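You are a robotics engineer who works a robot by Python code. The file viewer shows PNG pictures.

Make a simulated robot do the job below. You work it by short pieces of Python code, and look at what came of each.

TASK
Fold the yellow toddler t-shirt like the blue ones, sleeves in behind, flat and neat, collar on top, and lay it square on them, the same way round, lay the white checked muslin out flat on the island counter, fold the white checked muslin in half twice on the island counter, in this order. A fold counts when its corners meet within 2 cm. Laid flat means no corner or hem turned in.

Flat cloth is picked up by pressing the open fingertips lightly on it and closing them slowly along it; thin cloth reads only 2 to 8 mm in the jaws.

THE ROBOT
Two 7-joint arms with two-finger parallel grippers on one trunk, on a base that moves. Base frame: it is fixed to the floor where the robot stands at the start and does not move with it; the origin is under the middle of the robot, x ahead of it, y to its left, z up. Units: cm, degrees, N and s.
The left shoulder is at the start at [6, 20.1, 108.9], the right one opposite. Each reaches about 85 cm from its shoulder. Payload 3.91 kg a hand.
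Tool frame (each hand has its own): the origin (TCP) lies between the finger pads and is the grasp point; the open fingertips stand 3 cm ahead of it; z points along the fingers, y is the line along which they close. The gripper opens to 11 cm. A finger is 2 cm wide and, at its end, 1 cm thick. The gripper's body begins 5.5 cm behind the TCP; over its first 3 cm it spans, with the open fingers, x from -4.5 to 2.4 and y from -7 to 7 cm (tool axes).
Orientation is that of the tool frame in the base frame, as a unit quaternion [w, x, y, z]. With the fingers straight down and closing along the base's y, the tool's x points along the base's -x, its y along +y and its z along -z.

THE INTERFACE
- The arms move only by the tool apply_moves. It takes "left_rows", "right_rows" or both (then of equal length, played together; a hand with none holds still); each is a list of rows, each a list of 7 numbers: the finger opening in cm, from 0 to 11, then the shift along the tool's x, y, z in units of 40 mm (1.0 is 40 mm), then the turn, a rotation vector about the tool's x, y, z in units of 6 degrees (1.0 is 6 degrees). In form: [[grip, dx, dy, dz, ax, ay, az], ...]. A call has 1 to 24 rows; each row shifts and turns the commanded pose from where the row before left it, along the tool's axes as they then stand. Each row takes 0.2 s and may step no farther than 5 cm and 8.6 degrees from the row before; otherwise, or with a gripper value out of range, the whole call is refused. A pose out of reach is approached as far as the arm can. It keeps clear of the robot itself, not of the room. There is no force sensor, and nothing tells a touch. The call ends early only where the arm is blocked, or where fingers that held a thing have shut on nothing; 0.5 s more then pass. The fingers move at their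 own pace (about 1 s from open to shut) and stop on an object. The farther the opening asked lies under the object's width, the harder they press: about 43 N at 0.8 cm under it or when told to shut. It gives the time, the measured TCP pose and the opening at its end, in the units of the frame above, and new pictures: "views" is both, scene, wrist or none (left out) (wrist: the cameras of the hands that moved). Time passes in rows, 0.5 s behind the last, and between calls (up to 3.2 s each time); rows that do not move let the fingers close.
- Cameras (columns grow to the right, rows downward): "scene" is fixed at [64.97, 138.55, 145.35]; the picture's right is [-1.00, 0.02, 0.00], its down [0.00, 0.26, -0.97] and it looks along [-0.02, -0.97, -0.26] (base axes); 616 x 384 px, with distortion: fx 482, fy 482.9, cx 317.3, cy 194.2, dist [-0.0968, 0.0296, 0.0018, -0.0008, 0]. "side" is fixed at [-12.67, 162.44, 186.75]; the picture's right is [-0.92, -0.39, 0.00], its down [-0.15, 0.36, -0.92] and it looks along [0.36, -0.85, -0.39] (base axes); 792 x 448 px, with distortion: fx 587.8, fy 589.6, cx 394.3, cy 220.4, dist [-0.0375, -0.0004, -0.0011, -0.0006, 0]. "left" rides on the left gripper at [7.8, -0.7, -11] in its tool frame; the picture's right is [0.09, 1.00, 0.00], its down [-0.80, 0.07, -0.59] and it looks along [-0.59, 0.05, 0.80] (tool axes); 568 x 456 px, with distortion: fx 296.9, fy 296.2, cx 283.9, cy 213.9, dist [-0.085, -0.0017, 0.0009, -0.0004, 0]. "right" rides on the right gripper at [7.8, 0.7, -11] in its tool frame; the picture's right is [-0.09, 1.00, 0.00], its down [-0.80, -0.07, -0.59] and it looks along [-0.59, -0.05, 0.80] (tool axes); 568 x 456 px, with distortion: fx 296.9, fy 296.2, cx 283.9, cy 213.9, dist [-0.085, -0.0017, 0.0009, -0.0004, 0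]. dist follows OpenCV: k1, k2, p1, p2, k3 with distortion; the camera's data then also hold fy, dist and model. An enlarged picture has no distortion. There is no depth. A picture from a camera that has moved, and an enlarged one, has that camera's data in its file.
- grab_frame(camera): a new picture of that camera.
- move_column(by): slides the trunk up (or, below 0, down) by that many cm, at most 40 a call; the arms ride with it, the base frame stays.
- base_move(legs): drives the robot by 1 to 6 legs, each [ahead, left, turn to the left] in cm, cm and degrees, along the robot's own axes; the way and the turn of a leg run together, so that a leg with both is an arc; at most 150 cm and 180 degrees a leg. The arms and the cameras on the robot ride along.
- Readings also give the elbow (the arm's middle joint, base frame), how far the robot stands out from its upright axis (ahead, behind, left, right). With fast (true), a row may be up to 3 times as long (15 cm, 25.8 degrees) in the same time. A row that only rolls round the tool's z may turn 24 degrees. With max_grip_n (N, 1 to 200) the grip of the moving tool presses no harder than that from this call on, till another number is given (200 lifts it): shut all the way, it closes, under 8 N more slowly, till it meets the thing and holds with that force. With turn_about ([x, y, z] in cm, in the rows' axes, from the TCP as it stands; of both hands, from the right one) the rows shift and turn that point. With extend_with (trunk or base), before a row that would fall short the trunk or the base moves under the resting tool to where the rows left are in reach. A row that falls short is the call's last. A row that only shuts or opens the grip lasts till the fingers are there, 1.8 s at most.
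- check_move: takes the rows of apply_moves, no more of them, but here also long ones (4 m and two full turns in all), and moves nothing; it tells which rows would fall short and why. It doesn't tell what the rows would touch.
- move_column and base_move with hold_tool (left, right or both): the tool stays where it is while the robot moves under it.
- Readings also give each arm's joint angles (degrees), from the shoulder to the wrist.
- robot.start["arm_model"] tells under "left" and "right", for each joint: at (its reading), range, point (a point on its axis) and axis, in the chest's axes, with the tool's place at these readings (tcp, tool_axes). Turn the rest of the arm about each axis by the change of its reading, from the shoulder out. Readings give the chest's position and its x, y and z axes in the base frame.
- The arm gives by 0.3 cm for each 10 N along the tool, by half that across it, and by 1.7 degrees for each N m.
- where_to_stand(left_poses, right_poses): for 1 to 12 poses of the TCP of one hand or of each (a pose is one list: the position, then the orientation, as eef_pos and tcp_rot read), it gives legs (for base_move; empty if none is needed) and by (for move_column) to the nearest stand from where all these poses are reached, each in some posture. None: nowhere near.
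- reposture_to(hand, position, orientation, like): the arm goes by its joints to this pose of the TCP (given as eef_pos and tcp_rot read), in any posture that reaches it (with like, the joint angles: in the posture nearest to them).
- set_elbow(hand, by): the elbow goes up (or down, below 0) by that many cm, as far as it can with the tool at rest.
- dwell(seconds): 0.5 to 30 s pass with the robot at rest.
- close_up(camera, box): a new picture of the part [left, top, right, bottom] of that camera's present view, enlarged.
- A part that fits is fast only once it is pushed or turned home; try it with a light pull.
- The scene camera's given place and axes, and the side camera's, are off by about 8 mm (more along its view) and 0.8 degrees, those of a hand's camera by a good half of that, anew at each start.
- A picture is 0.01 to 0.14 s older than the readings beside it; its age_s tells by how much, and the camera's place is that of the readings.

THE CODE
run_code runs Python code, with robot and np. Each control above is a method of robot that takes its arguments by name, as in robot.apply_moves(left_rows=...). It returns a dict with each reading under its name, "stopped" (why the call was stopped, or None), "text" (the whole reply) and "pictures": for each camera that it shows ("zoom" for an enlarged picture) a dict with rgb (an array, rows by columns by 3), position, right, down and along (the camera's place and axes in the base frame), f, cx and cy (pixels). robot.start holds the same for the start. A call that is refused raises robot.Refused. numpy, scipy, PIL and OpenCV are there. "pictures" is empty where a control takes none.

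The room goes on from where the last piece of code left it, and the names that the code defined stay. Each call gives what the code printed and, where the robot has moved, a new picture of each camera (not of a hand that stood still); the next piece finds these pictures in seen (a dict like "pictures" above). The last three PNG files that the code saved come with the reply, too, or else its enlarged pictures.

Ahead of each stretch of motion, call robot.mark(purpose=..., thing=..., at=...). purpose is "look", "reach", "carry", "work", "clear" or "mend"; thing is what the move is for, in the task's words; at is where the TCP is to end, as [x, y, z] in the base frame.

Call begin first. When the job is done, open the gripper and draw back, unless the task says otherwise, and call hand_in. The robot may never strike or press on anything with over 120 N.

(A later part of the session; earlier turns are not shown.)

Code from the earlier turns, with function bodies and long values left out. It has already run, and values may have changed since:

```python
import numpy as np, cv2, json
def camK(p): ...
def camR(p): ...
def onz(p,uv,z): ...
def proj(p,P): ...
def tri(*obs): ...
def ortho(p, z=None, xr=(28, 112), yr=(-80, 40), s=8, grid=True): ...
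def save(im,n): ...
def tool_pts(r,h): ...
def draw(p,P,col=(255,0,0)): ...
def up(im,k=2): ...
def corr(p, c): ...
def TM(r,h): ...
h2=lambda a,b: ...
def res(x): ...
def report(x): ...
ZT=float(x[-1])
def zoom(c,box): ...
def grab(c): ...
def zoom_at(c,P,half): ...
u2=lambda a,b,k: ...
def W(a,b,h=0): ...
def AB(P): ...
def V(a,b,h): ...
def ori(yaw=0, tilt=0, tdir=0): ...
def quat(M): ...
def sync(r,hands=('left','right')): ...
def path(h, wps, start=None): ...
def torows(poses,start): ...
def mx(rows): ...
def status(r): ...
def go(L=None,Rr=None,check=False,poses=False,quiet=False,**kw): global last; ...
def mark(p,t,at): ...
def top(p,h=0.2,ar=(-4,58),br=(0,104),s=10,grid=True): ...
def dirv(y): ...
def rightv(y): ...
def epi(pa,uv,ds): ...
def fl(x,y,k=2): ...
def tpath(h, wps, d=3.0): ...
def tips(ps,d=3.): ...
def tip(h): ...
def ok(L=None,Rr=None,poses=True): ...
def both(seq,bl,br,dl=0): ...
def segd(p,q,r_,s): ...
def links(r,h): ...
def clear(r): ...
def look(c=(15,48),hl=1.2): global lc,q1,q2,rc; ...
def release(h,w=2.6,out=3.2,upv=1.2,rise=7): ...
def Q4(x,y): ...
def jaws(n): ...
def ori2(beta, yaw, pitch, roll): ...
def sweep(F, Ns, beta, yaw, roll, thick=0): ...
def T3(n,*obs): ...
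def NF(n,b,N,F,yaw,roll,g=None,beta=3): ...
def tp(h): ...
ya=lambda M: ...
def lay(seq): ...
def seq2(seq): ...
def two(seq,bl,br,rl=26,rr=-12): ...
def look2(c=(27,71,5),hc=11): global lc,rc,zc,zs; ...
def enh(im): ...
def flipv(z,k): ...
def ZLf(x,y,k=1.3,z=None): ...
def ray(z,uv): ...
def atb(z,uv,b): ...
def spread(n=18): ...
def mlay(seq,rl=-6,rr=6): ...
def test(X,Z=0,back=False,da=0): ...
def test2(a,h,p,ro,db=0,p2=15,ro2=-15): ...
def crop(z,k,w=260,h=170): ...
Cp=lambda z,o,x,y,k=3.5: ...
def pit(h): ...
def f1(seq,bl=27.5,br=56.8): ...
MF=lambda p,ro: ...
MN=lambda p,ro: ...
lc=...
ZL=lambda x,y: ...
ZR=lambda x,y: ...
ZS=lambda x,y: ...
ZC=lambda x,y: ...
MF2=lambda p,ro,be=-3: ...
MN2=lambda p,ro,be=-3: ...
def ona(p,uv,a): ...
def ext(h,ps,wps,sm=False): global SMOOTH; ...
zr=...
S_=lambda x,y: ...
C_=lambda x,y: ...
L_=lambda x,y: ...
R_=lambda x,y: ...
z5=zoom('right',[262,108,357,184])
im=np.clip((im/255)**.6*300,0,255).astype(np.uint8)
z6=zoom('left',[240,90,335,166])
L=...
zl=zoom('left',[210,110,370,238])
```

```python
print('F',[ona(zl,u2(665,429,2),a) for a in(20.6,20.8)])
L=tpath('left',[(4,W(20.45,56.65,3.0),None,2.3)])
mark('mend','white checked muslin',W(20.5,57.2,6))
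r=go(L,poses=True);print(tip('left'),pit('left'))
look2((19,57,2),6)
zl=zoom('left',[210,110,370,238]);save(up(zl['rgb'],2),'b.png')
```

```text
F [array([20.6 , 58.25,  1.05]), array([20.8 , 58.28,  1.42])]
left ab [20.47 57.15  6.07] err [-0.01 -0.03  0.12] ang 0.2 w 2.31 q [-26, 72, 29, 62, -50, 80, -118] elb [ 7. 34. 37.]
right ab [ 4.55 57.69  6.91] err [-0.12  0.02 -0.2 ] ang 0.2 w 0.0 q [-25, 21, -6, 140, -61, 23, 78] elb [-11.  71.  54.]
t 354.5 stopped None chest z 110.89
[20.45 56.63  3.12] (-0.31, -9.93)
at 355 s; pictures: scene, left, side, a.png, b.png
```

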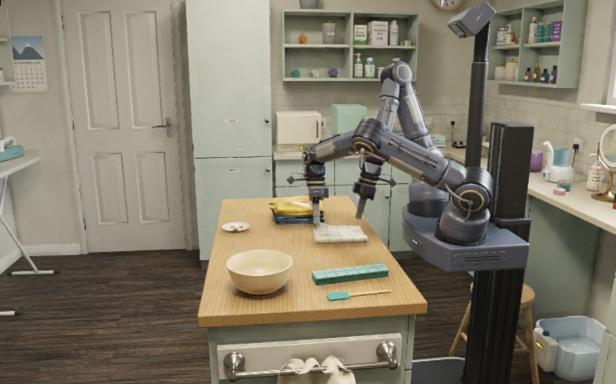

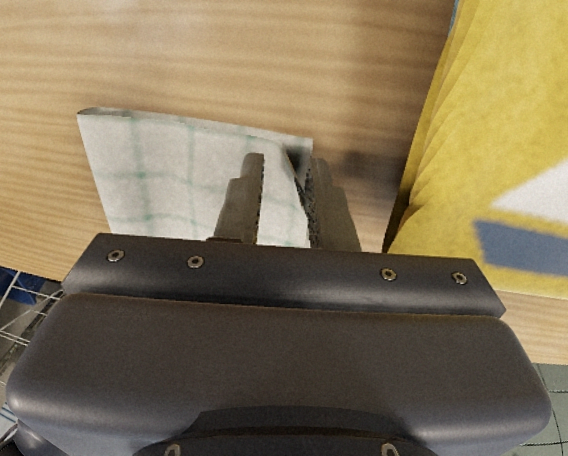

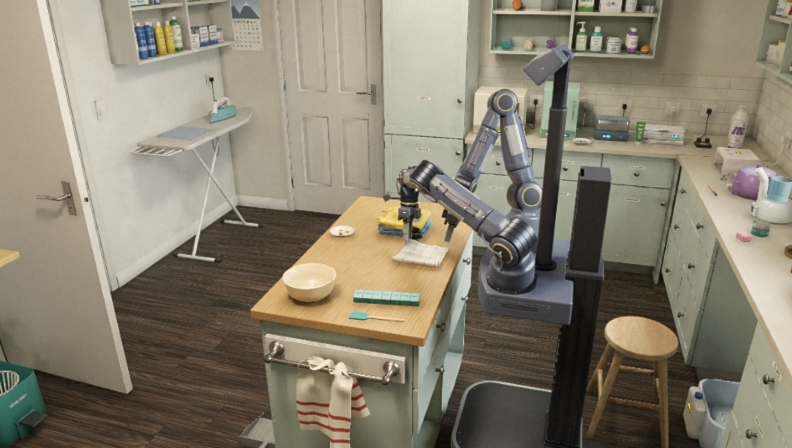

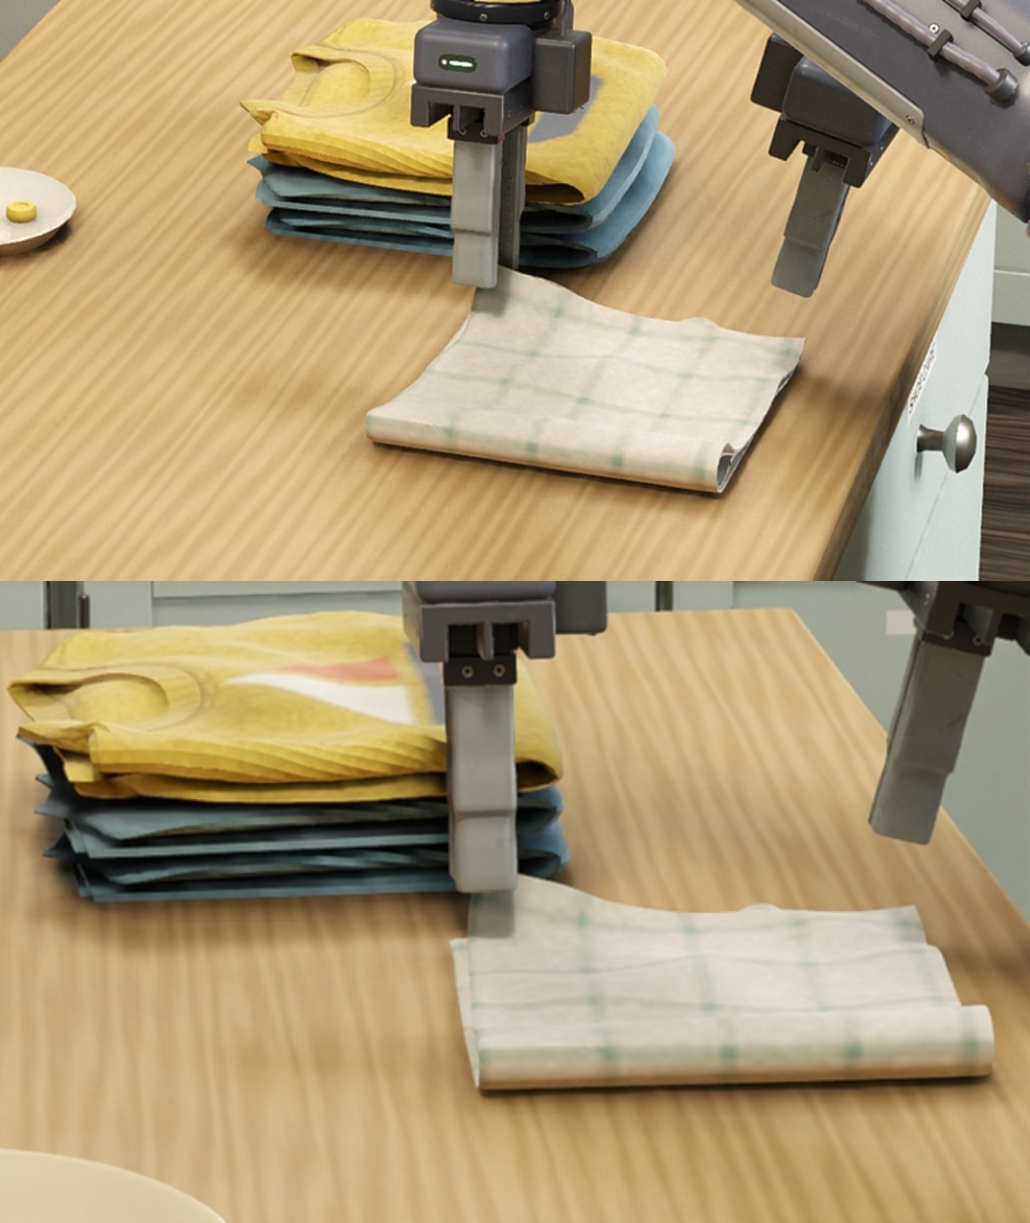

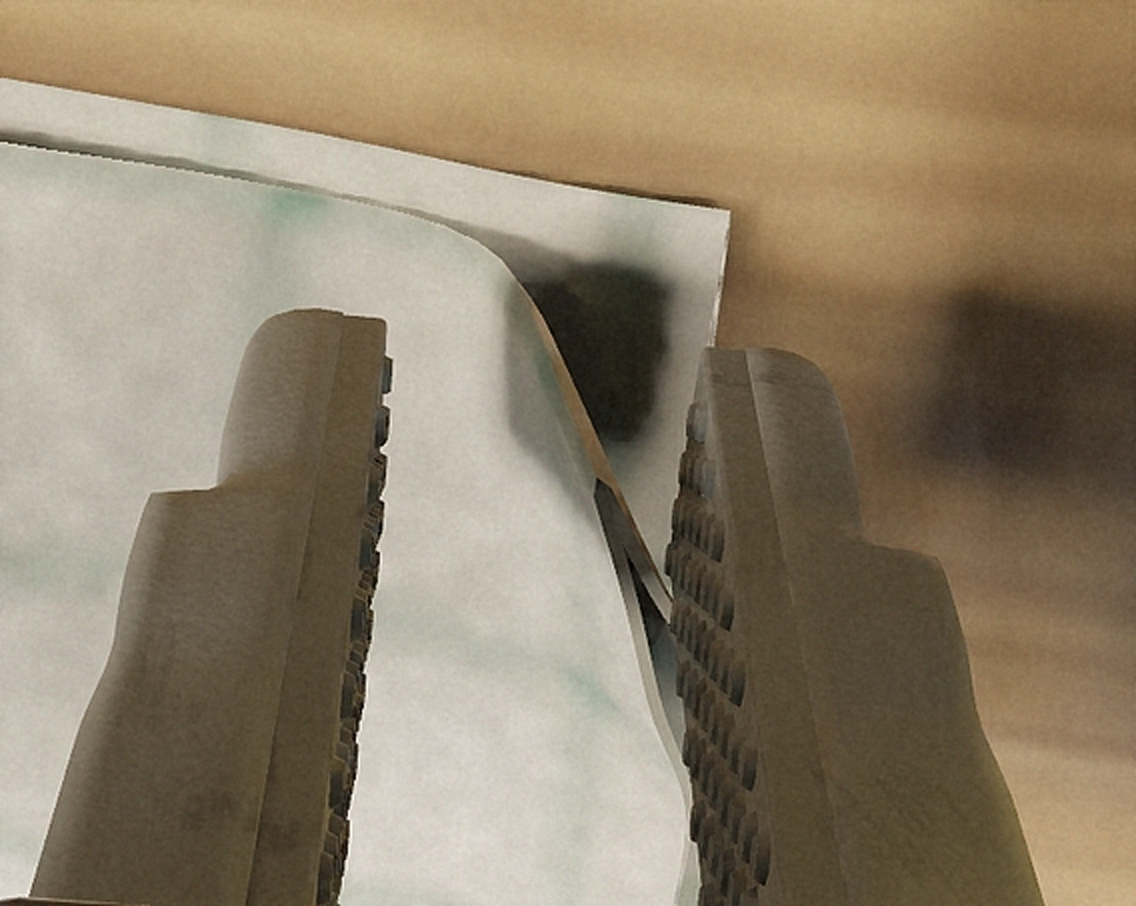

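```python
print('F',[ona(zl,u2(600,480,2),a) for a in(20.2,20.4,20.6,20.8)])
print('knee',[ona(zl,u2(490,250,2),a) for a in(20.6,20.8,21.0)])
print('finger end',[ona(zl,u2(705,348,2),a) for a in(21.45,)],[ona(zl,u2(385,319,2),a) for a in(21.45,)])
print('hem',[ona(zl,u2(672,615,2),a) for a in(19.45,)])
z1=zoom_at('side',W(20,57,2.5),4);z2=zoom_at('scene',W(20,57,2.5),4)
a1,o1=crop(z1,6,170,110);a2,o2=crop(z2,6,170,110)
for im,z,o in((a1,z1,o1),(a2,z2,o2)):
    for a in(20.2,20.4,20.6,20.8):
        P=W(*ona(zl,u2(600,480,2),a));u=(proj(z,P)[0]-o+.5)*6;cv2.circle(im,(int(u[0]),int(u[1])),4,(255,0,0),-1)
save(np.vstack([a1,a2]),'a.png')
```

```text
F [array([20.2 , 57.36,  3.07]), array([20.4 , 57.4 ,  3.41]), array([20.6 , 57.43,  3.76]), array([20.8 , 57.47,  4.11])]
knee [array([20.6 , 55.84, -0.19]), array([20.8 , 55.92,  0.26]), array([21.  , 56.  ,  0.71])]
finger end [array([21.45, 58.09,  3.07])] [array([21.45, 55.63,  3.17])]
hem [array([19.45, 58.08,  3.74])]
at 355 s; pictures: a.png
```

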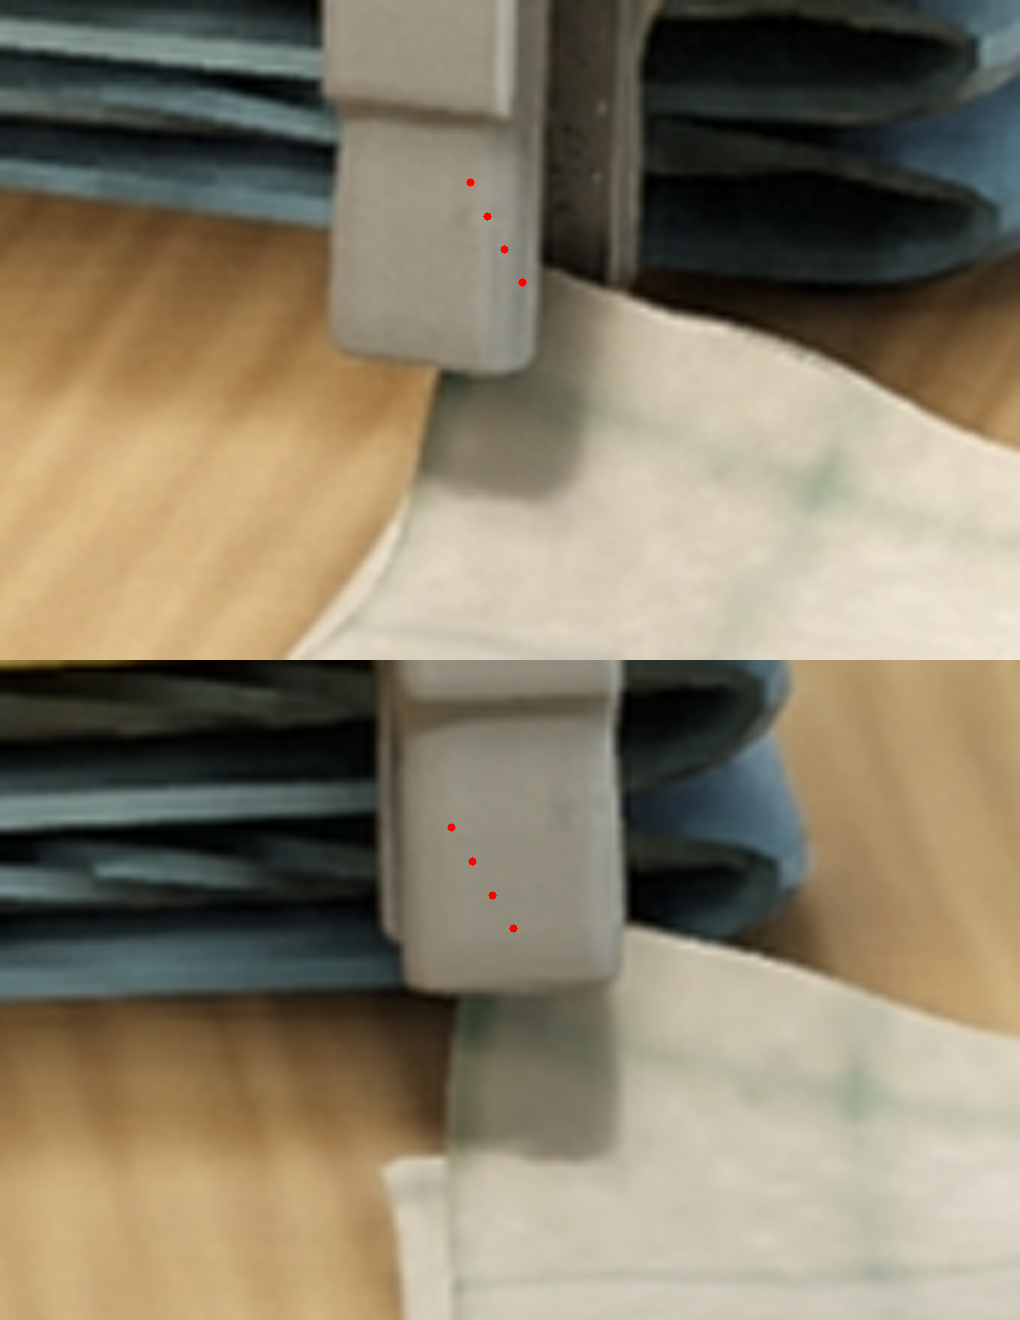

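```python
L=tpath('left',[(1,W(20.5,56.95,2.85),None,2.3),(3,W(20.55,57.25,1.75),None,2.3)])
mark('mend','white checked muslin',W(20.5,57.8,4.8))
r=go(L,poses=True);print(tip('left'),pit('left'))
look2((19,57,2),6)
zl=zoom('left',[210,110,370,238]);save(up(zl['rgb'],2),'b.png')
```

```text
left ab [20.58 57.81  4.89] err [0.01 0.04 0.19] ang 0.2 w 2.31 q [-27, 74, 28, 61, -51, 79, -118] elb [ 7. 35. 36.]
right ab [ 4.55 57.69  6.91] err [-0.12  0.02 -0.2 ] ang 0.2 w 0.0 q [-25, 21, -6, 140, -61, 23, 78] elb [-11.  71.  54.]
t 355.7 stopped None chest z 110.89
[20.57 57.3   1.94] (-0.31, -9.93)
at 356 s; pictures: scene, left, side, a.png, b.png
```

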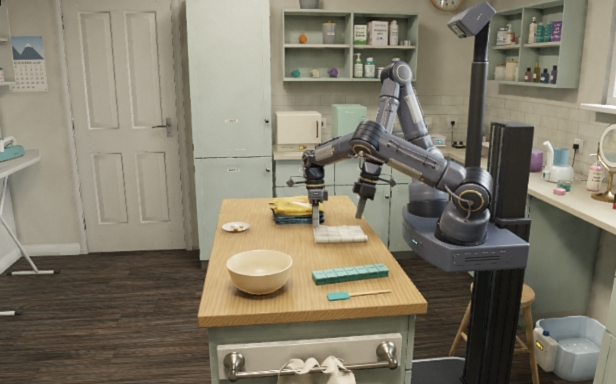

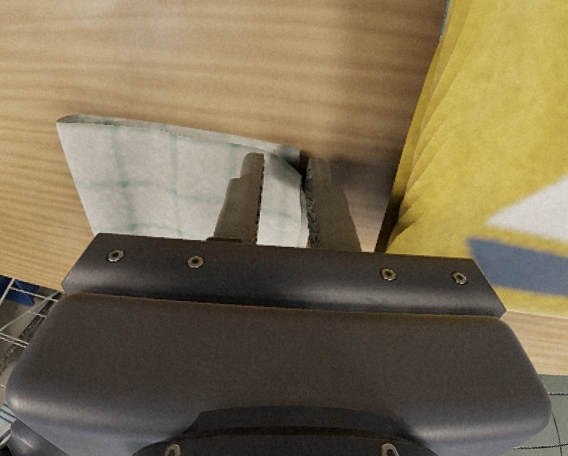

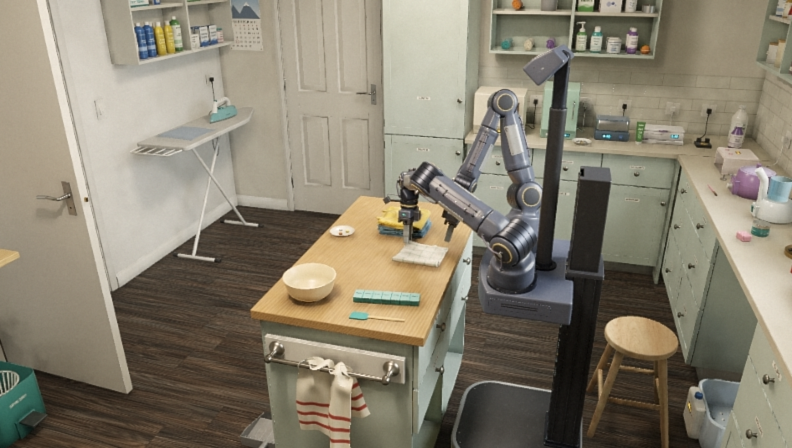

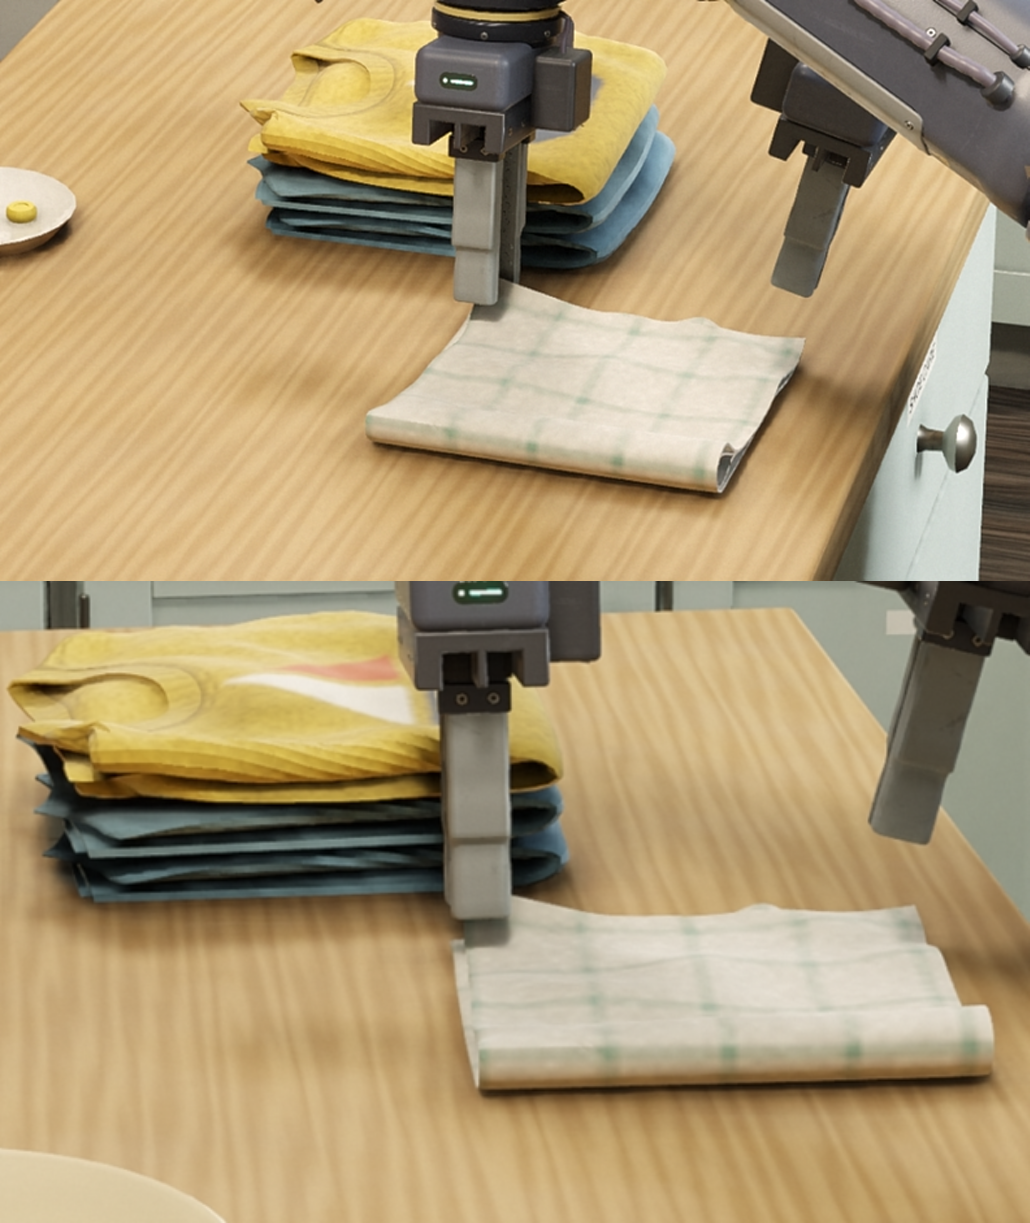

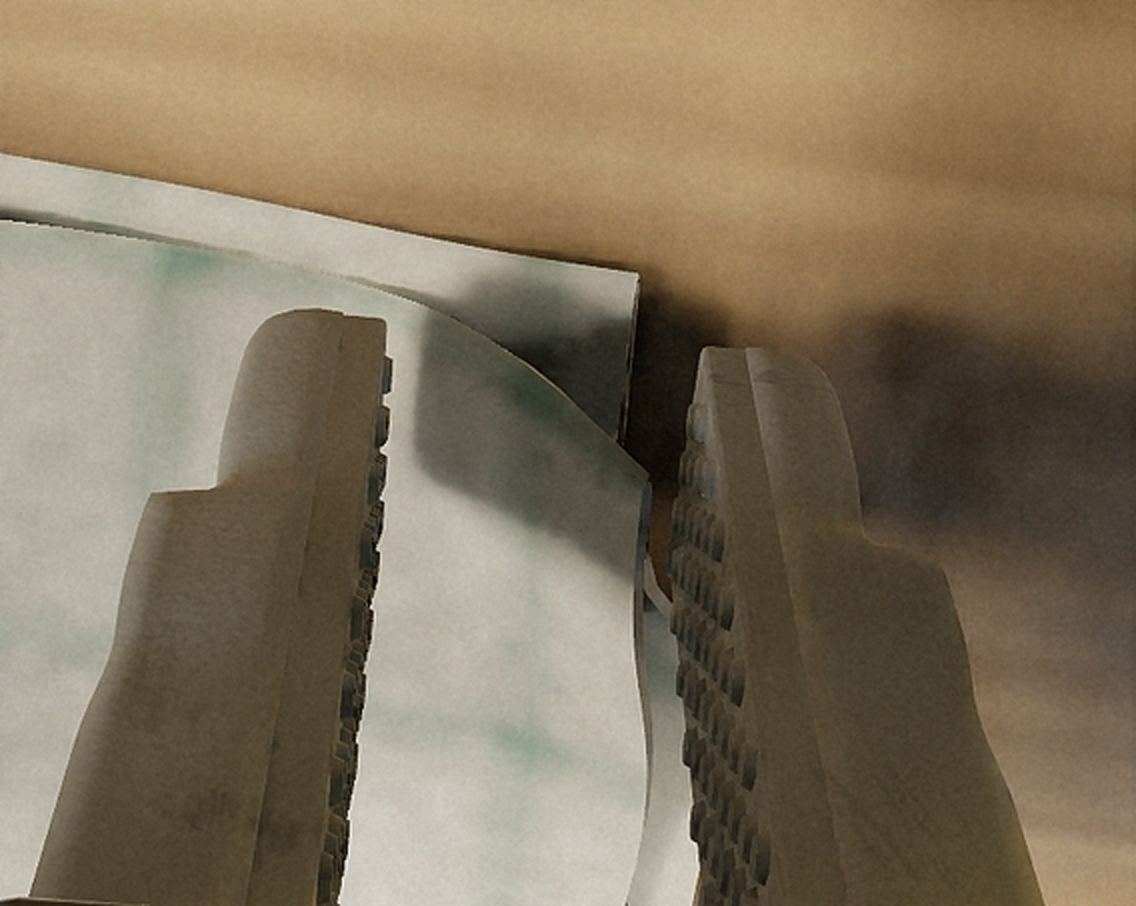

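```python
L=tpath('left',[(2,W(20.45,58.2,1.7),None,2.3),(3,W(20.4,58.35,0.68),None,2.3)])
mark('mend','white checked muslin',W(20.4,58.8,3.8))
r=go(L,poses=True);print(tip('left'),pit('left'))
look2((19,57,2),6)
zl=zoom('left',[210,110,370,238]);save(up(zl['rgb'],2),'b.png')
```

```text
left ab [20.43 58.93  3.78] err [0.01 0.06 0.15] ang 0.2 w 2.31 q [-28, 77, 28, 59, -51, 79, -118] elb [ 7. 36. 35.]
right ab [ 4.55 57.7   6.9 ] err [-0.12  0.03 -0.21] ang 0.2 w 0.0 q [-25, 21, -6, 140, -61, 23, 78] elb [-11.  71.  54.]
t 357.0 stopped None chest z 110.89
[20.42 58.42  0.83] (-0.31, -9.93)
at 357 s; pictures: scene, left, side, a.png, b.png
```

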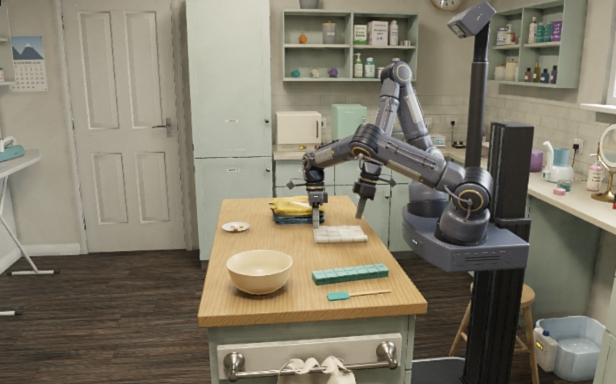

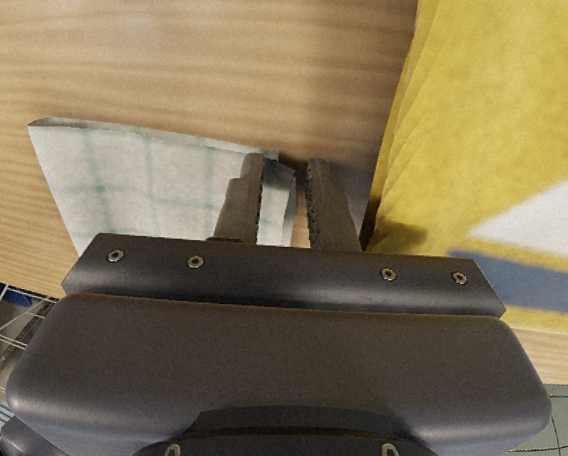

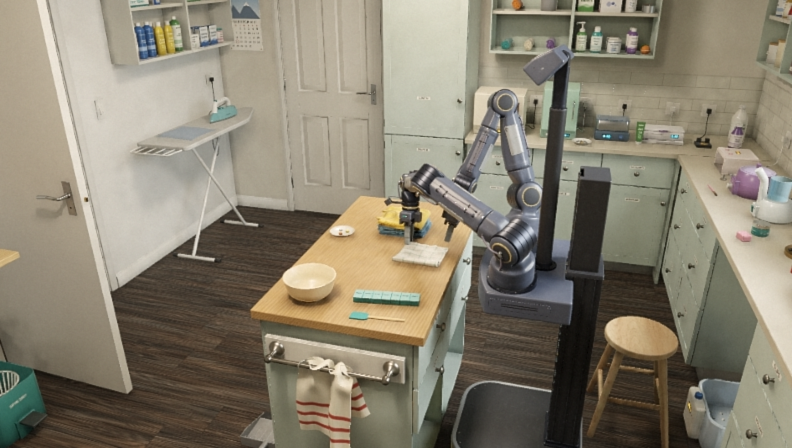

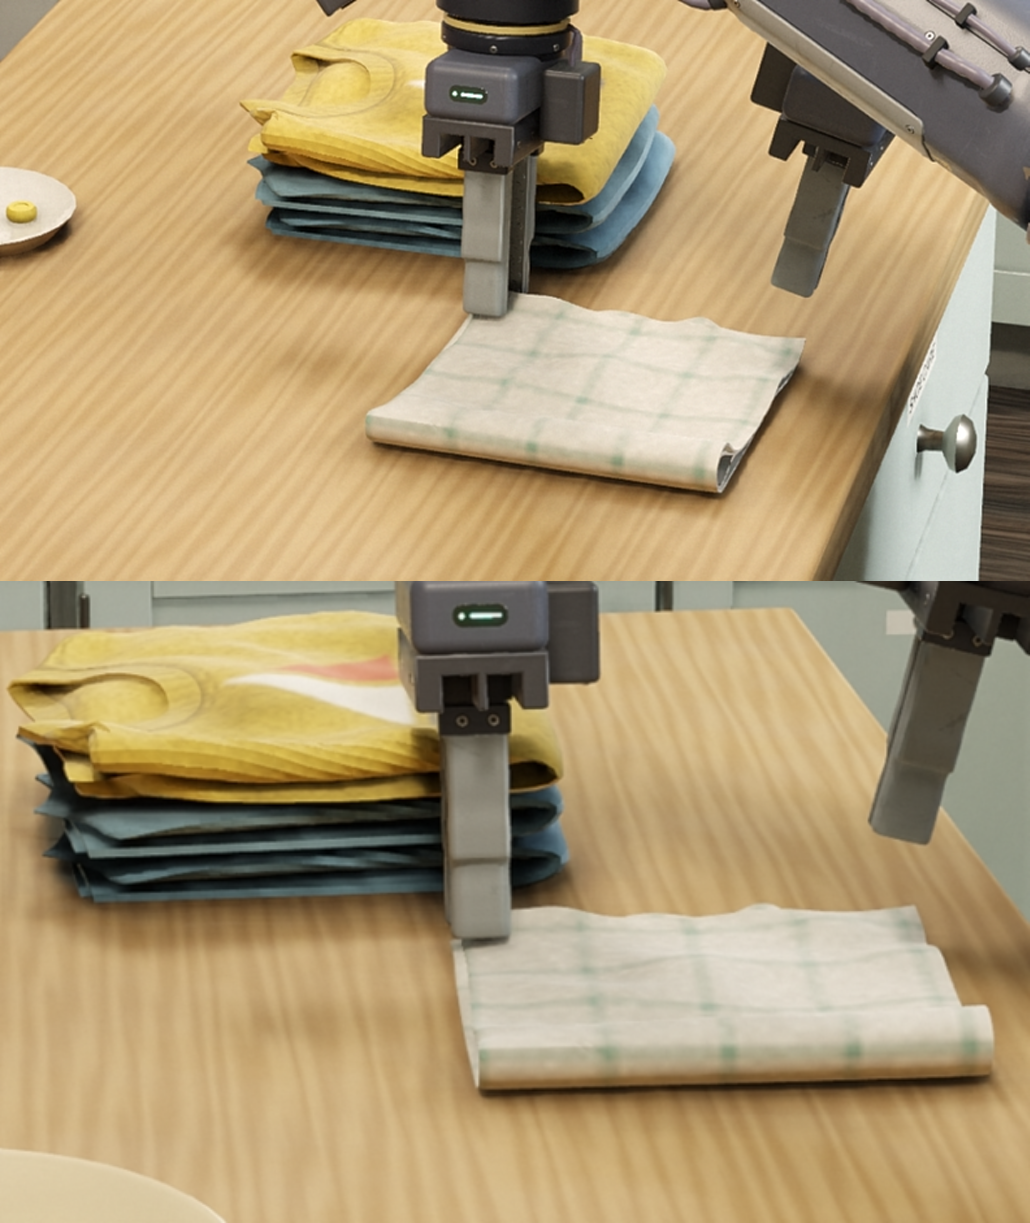

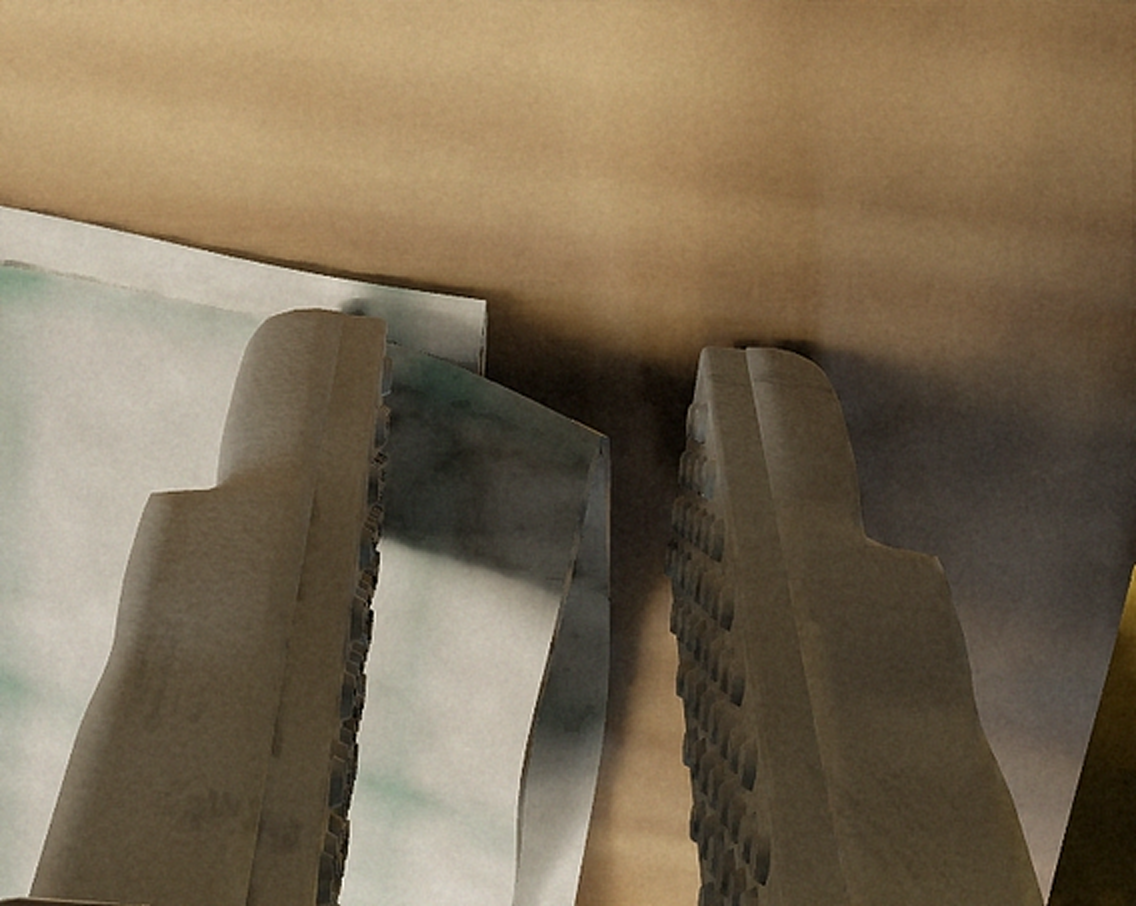

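```python
SMOOTH=False
L=tpath('left',[(1,W(20.4,58.25,0.68),None,2.9),(1,W(20.4,58.0,0.58),None,2.9),(2,W(20.4,57.45,0.53),None,2.9),(2,W(20.4,57.1,0.95),None,2.9),(1,W(20.4,56.8,1.45),None,2.9),(3,W(20.3,56.3,3.0),None,2.9),(2,W(20.2,55.6,3.4),None,2.9),(3,W(20.2,55.45,2.55),None,2.9)])
SMOOTH=True
mark('mend','white checked muslin',W(20.2,56,5.6))
r=go(L,poses=True);print(tip('left'),pit('left'))
look2((19,57,2),6)
zl=zoom('left',[210,110,370,238]);save(up(zl['rgb'],2),'b.png')
```

```text
left ab [20.25 55.94  5.62] err [ 0.03 -0.03  0.12] ang 0.2 w 2.89 q [-25, 71, 28, 65, -50, 78, -118] elb [ 7. 33. 37.]
right ab [ 4.55 57.69  6.91] err [-0.12  0.02 -0.2 ] ang 0.2 w 0.0 q [-25, 21, -6, 140, -61, 23, 78] elb [-11.  71.  54.]
t 360.3 stopped None chest z 110.89
[20.24 55.42  2.67] (-0.3, -10.04)
at 360 s; pictures: scene, left, side, a.png, b.png
```

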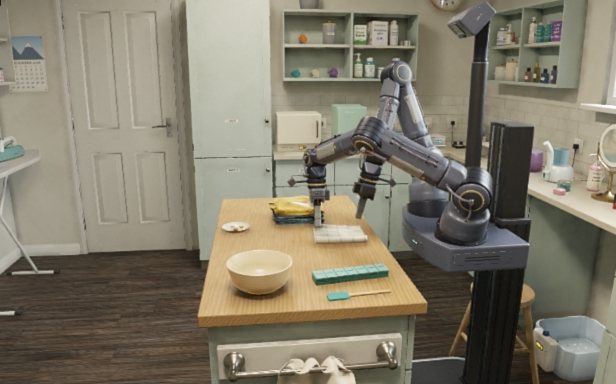

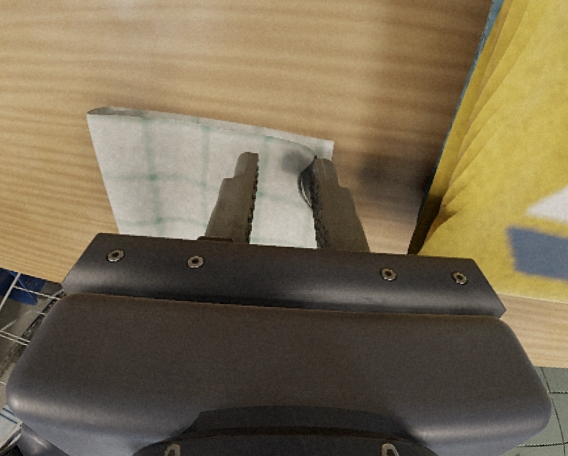

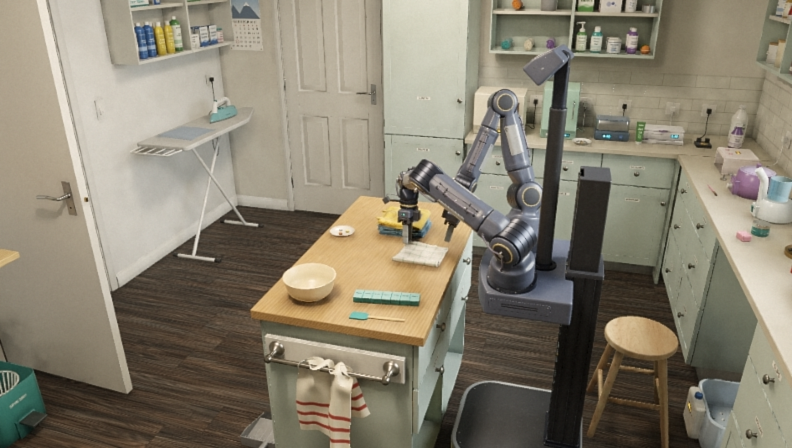

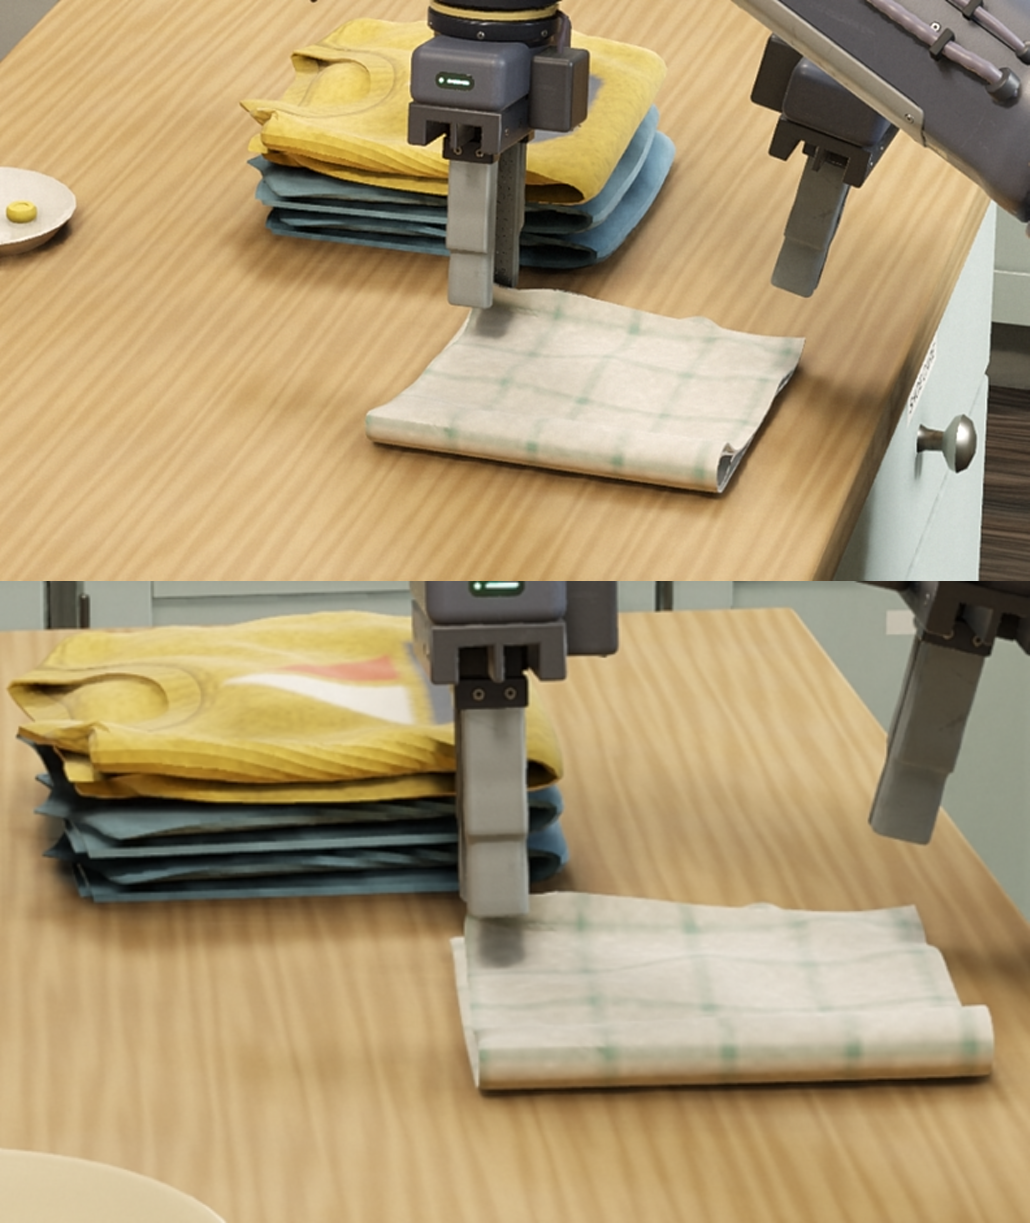

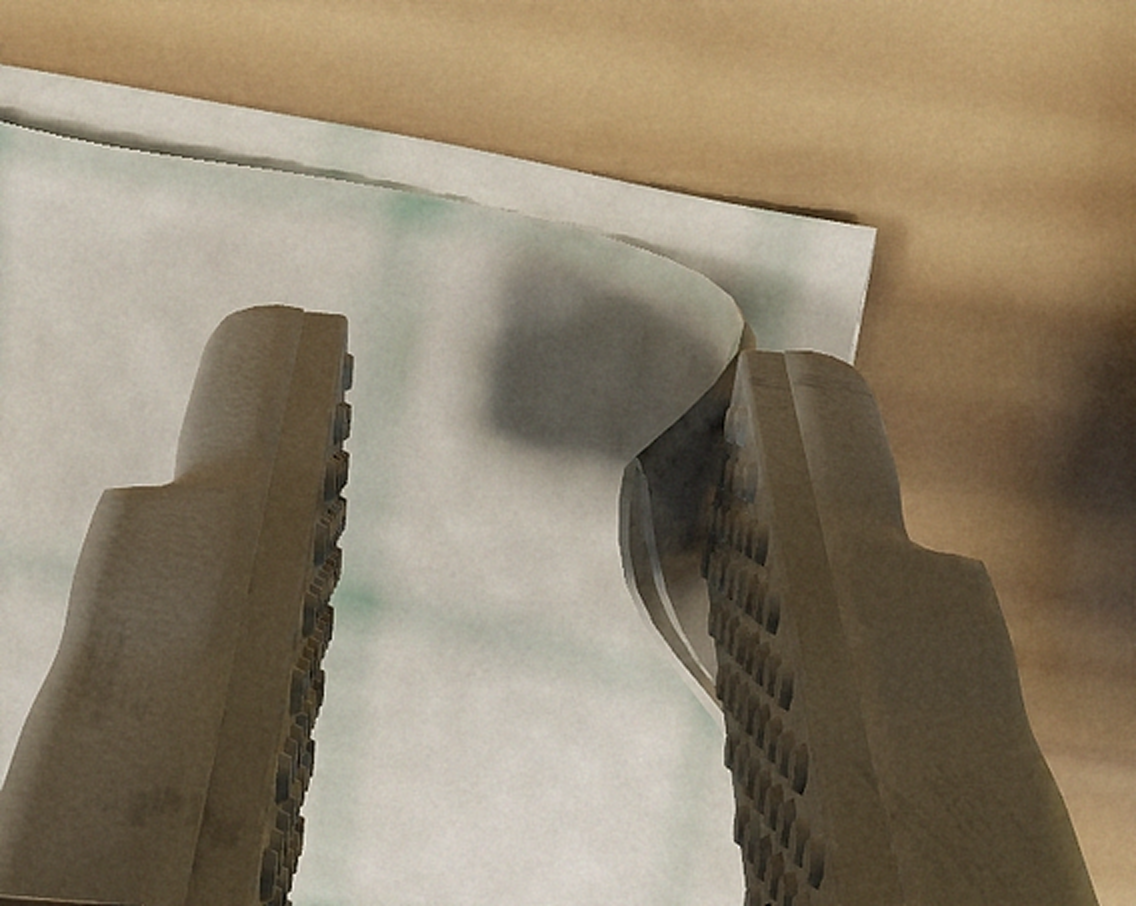

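```python
L=tpath('left',[(3,W(20.2,56.9,2.6),None,4.4),(3,W(20.2,57.15,1.25),None,4.4)])
mark('mend','white checked muslin',W(20.2,57.6,4.3))
r=go(L,poses=True);print(tip('left'),pit('left'))
look2((19,57,2),6)
zl=zoom('left',[210,110,370,238]);save(up(zl['rgb'],2),'b.png')
```

```text
left ab [20.19 57.68  4.35] err [-0.04  0.    0.15] ang 0.2 w 4.39 q [-27, 74, 28, 62, -50, 78, -118] elb [ 7. 35. 36.]
right ab [ 4.55 57.69  6.91] err [-0.12  0.02 -0.2 ] ang 0.2 w 0.0 q [-25, 21, -6, 140, -61, 23, 78] elb [-11.  71.  54.]
t 361.8 stopped None chest z 110.89
[20.17 57.15  1.4 ] (-0.4, -10.16)
at 362 s; pictures: scene, left, side, a.png, b.png
```

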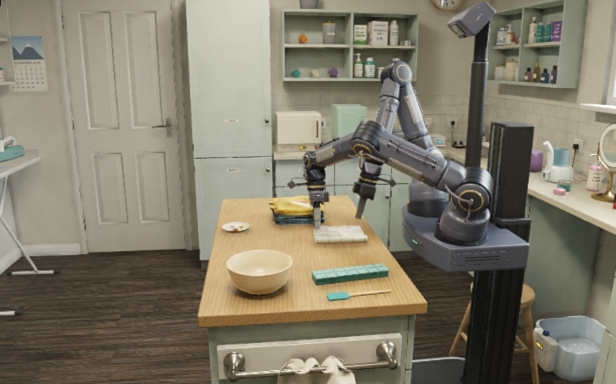

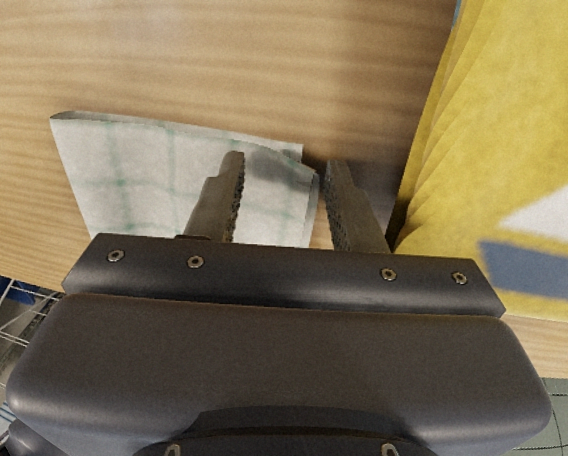

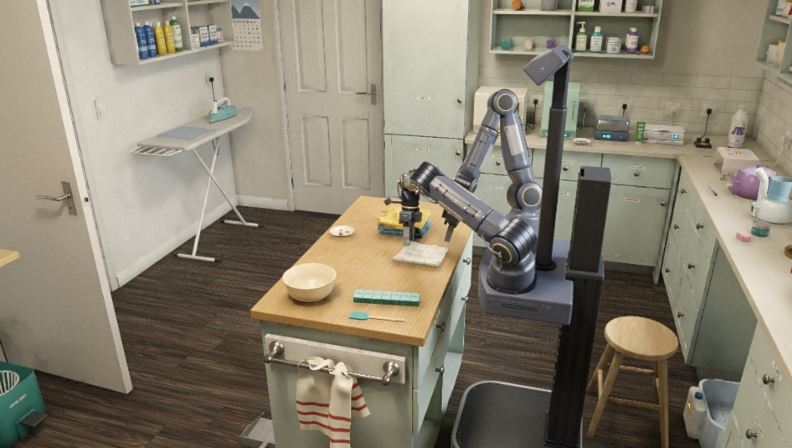

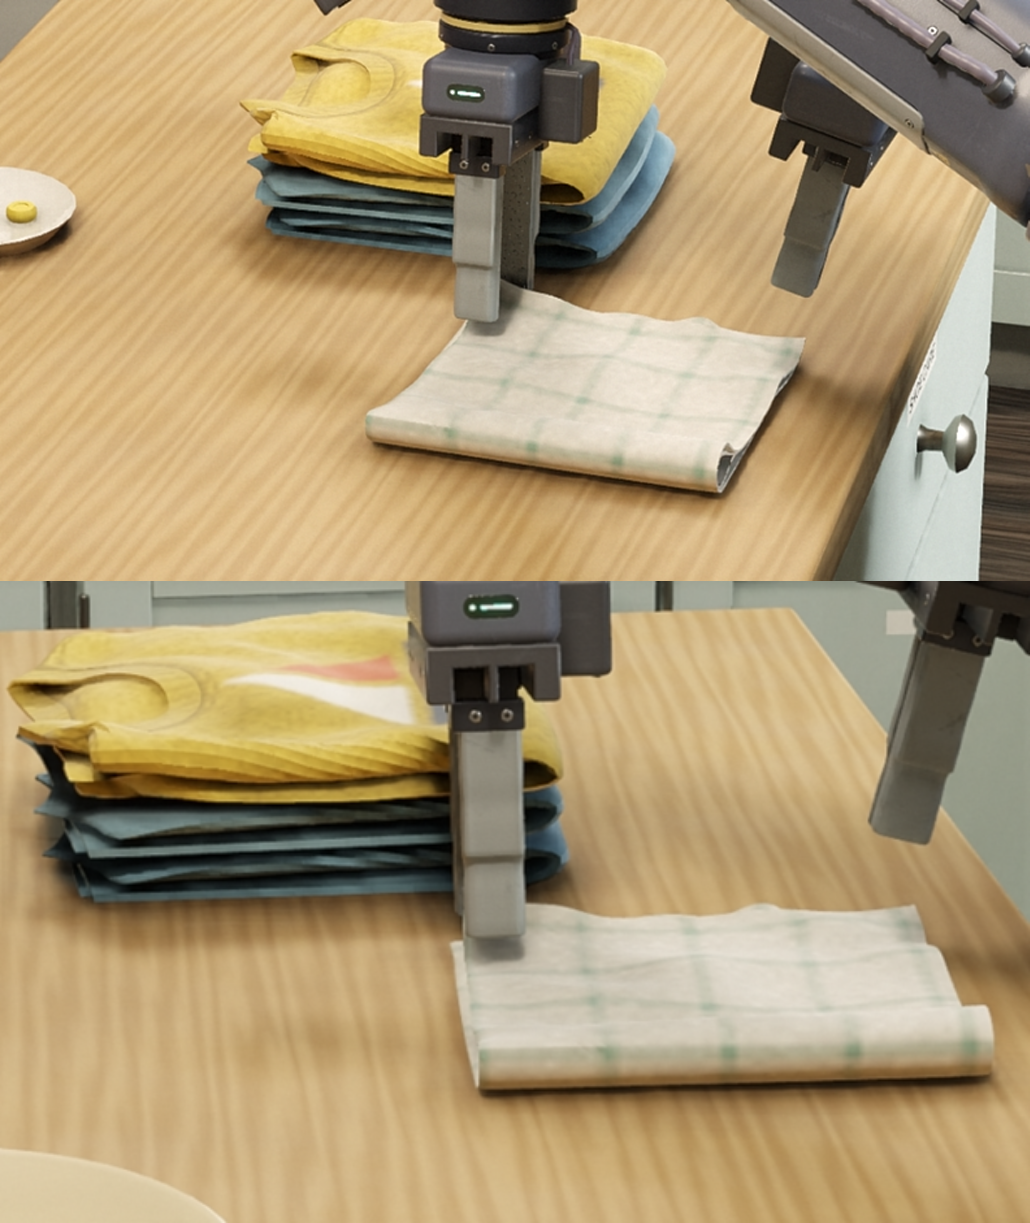

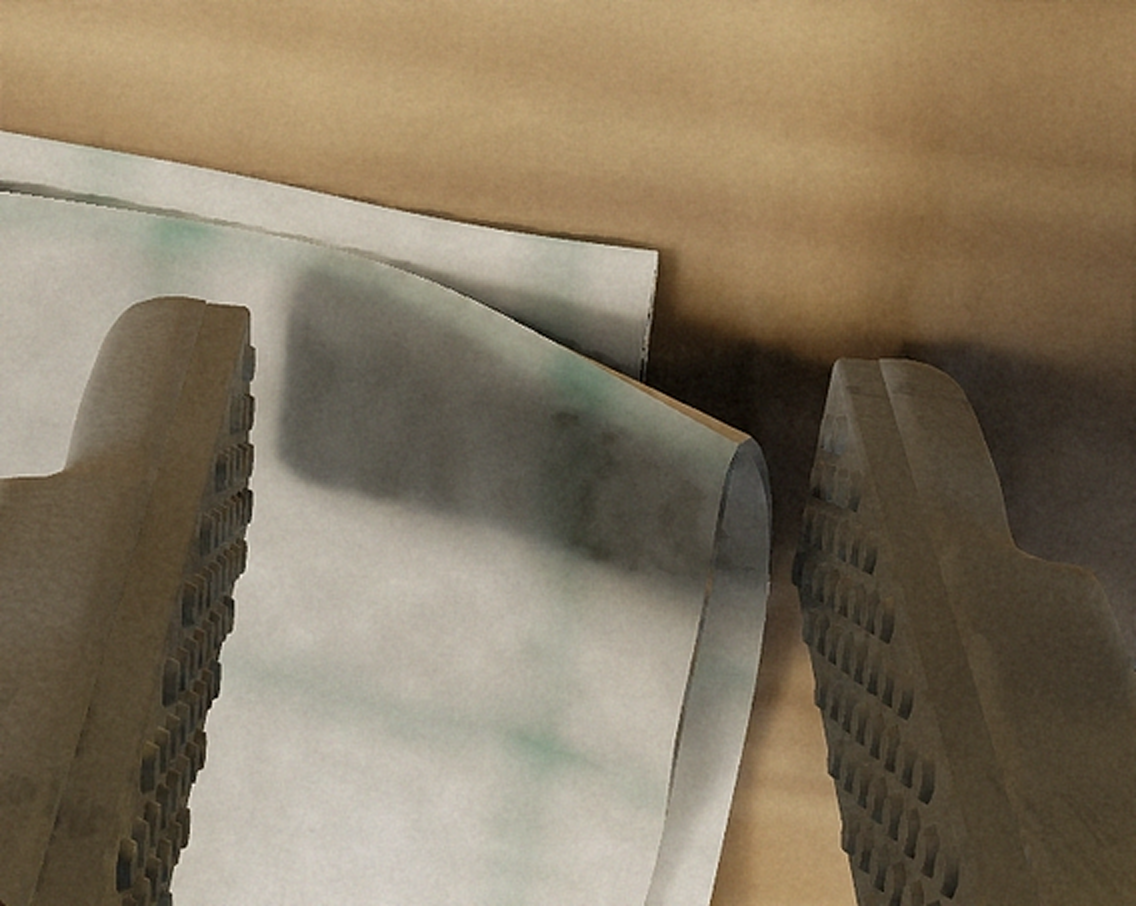

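```python
print('F',[ona(zl,u2(745,438,2),a) for a in(20.4,20.55,20.7)])
def fromright(a,b,h,w,ro=-10):  # tip centre from the right finger's inner edge
    return W(a,b-w/2*np.cos(np.radians(ro)),h+w/2*np.sin(np.radians(-ro))-0.15)
SMOOTH=False
L=tpath('left',[(2,fromright(20.2,59.4,0.43,4.4),None,4.4),(2,fromright(20.2,58.85,0.44,4.4),None,4.4),(1,fromright(20.2,58.55,0.72,4.4),None,3.9),(2,fromright(20.2,58.1,1.3,3.4),None,2.9),(2,fromright(20.15,57.6,1.9,2.4),None,1.9),(1,fromright(20.15,57.55,1.95,1.9),None,1.9)])
SMOOTH=True
mark('mend','white checked muslin',W(20.2,57.1,5))
r=go(L,poses=True);print(tip('left'),pit('left'))
look2((19,57,2),6)
zl=zoom('left',[210,110,370,238]);save(up(zl['rgb'],2),'b.png')
```

```text
F [array([20.4 , 58.93,  1.25]), array([20.55, 58.94,  1.53]), array([20.7 , 58.95,  1.8 ])]
left ab [20.22 57.12  5.05] err [ 0.05 -0.02  0.13] ang 0.3 w 1.9 q [-26, 73, 28, 63, -50, 78, -118] elb [ 7. 34. 36.]
right ab [ 4.55 57.69  6.91] err [-0.12  0.02 -0.2 ] ang 0.2 w 0.0 q [-25, 21, -6, 140, -61, 23, 78] elb [-11.  71.  54.]
t 364.2 stopped None chest z 110.89
[20.19 56.6   2.1 ] (-0.53, -9.83)
at 364 s; pictures: scene, left, side, a.png, b.png
```

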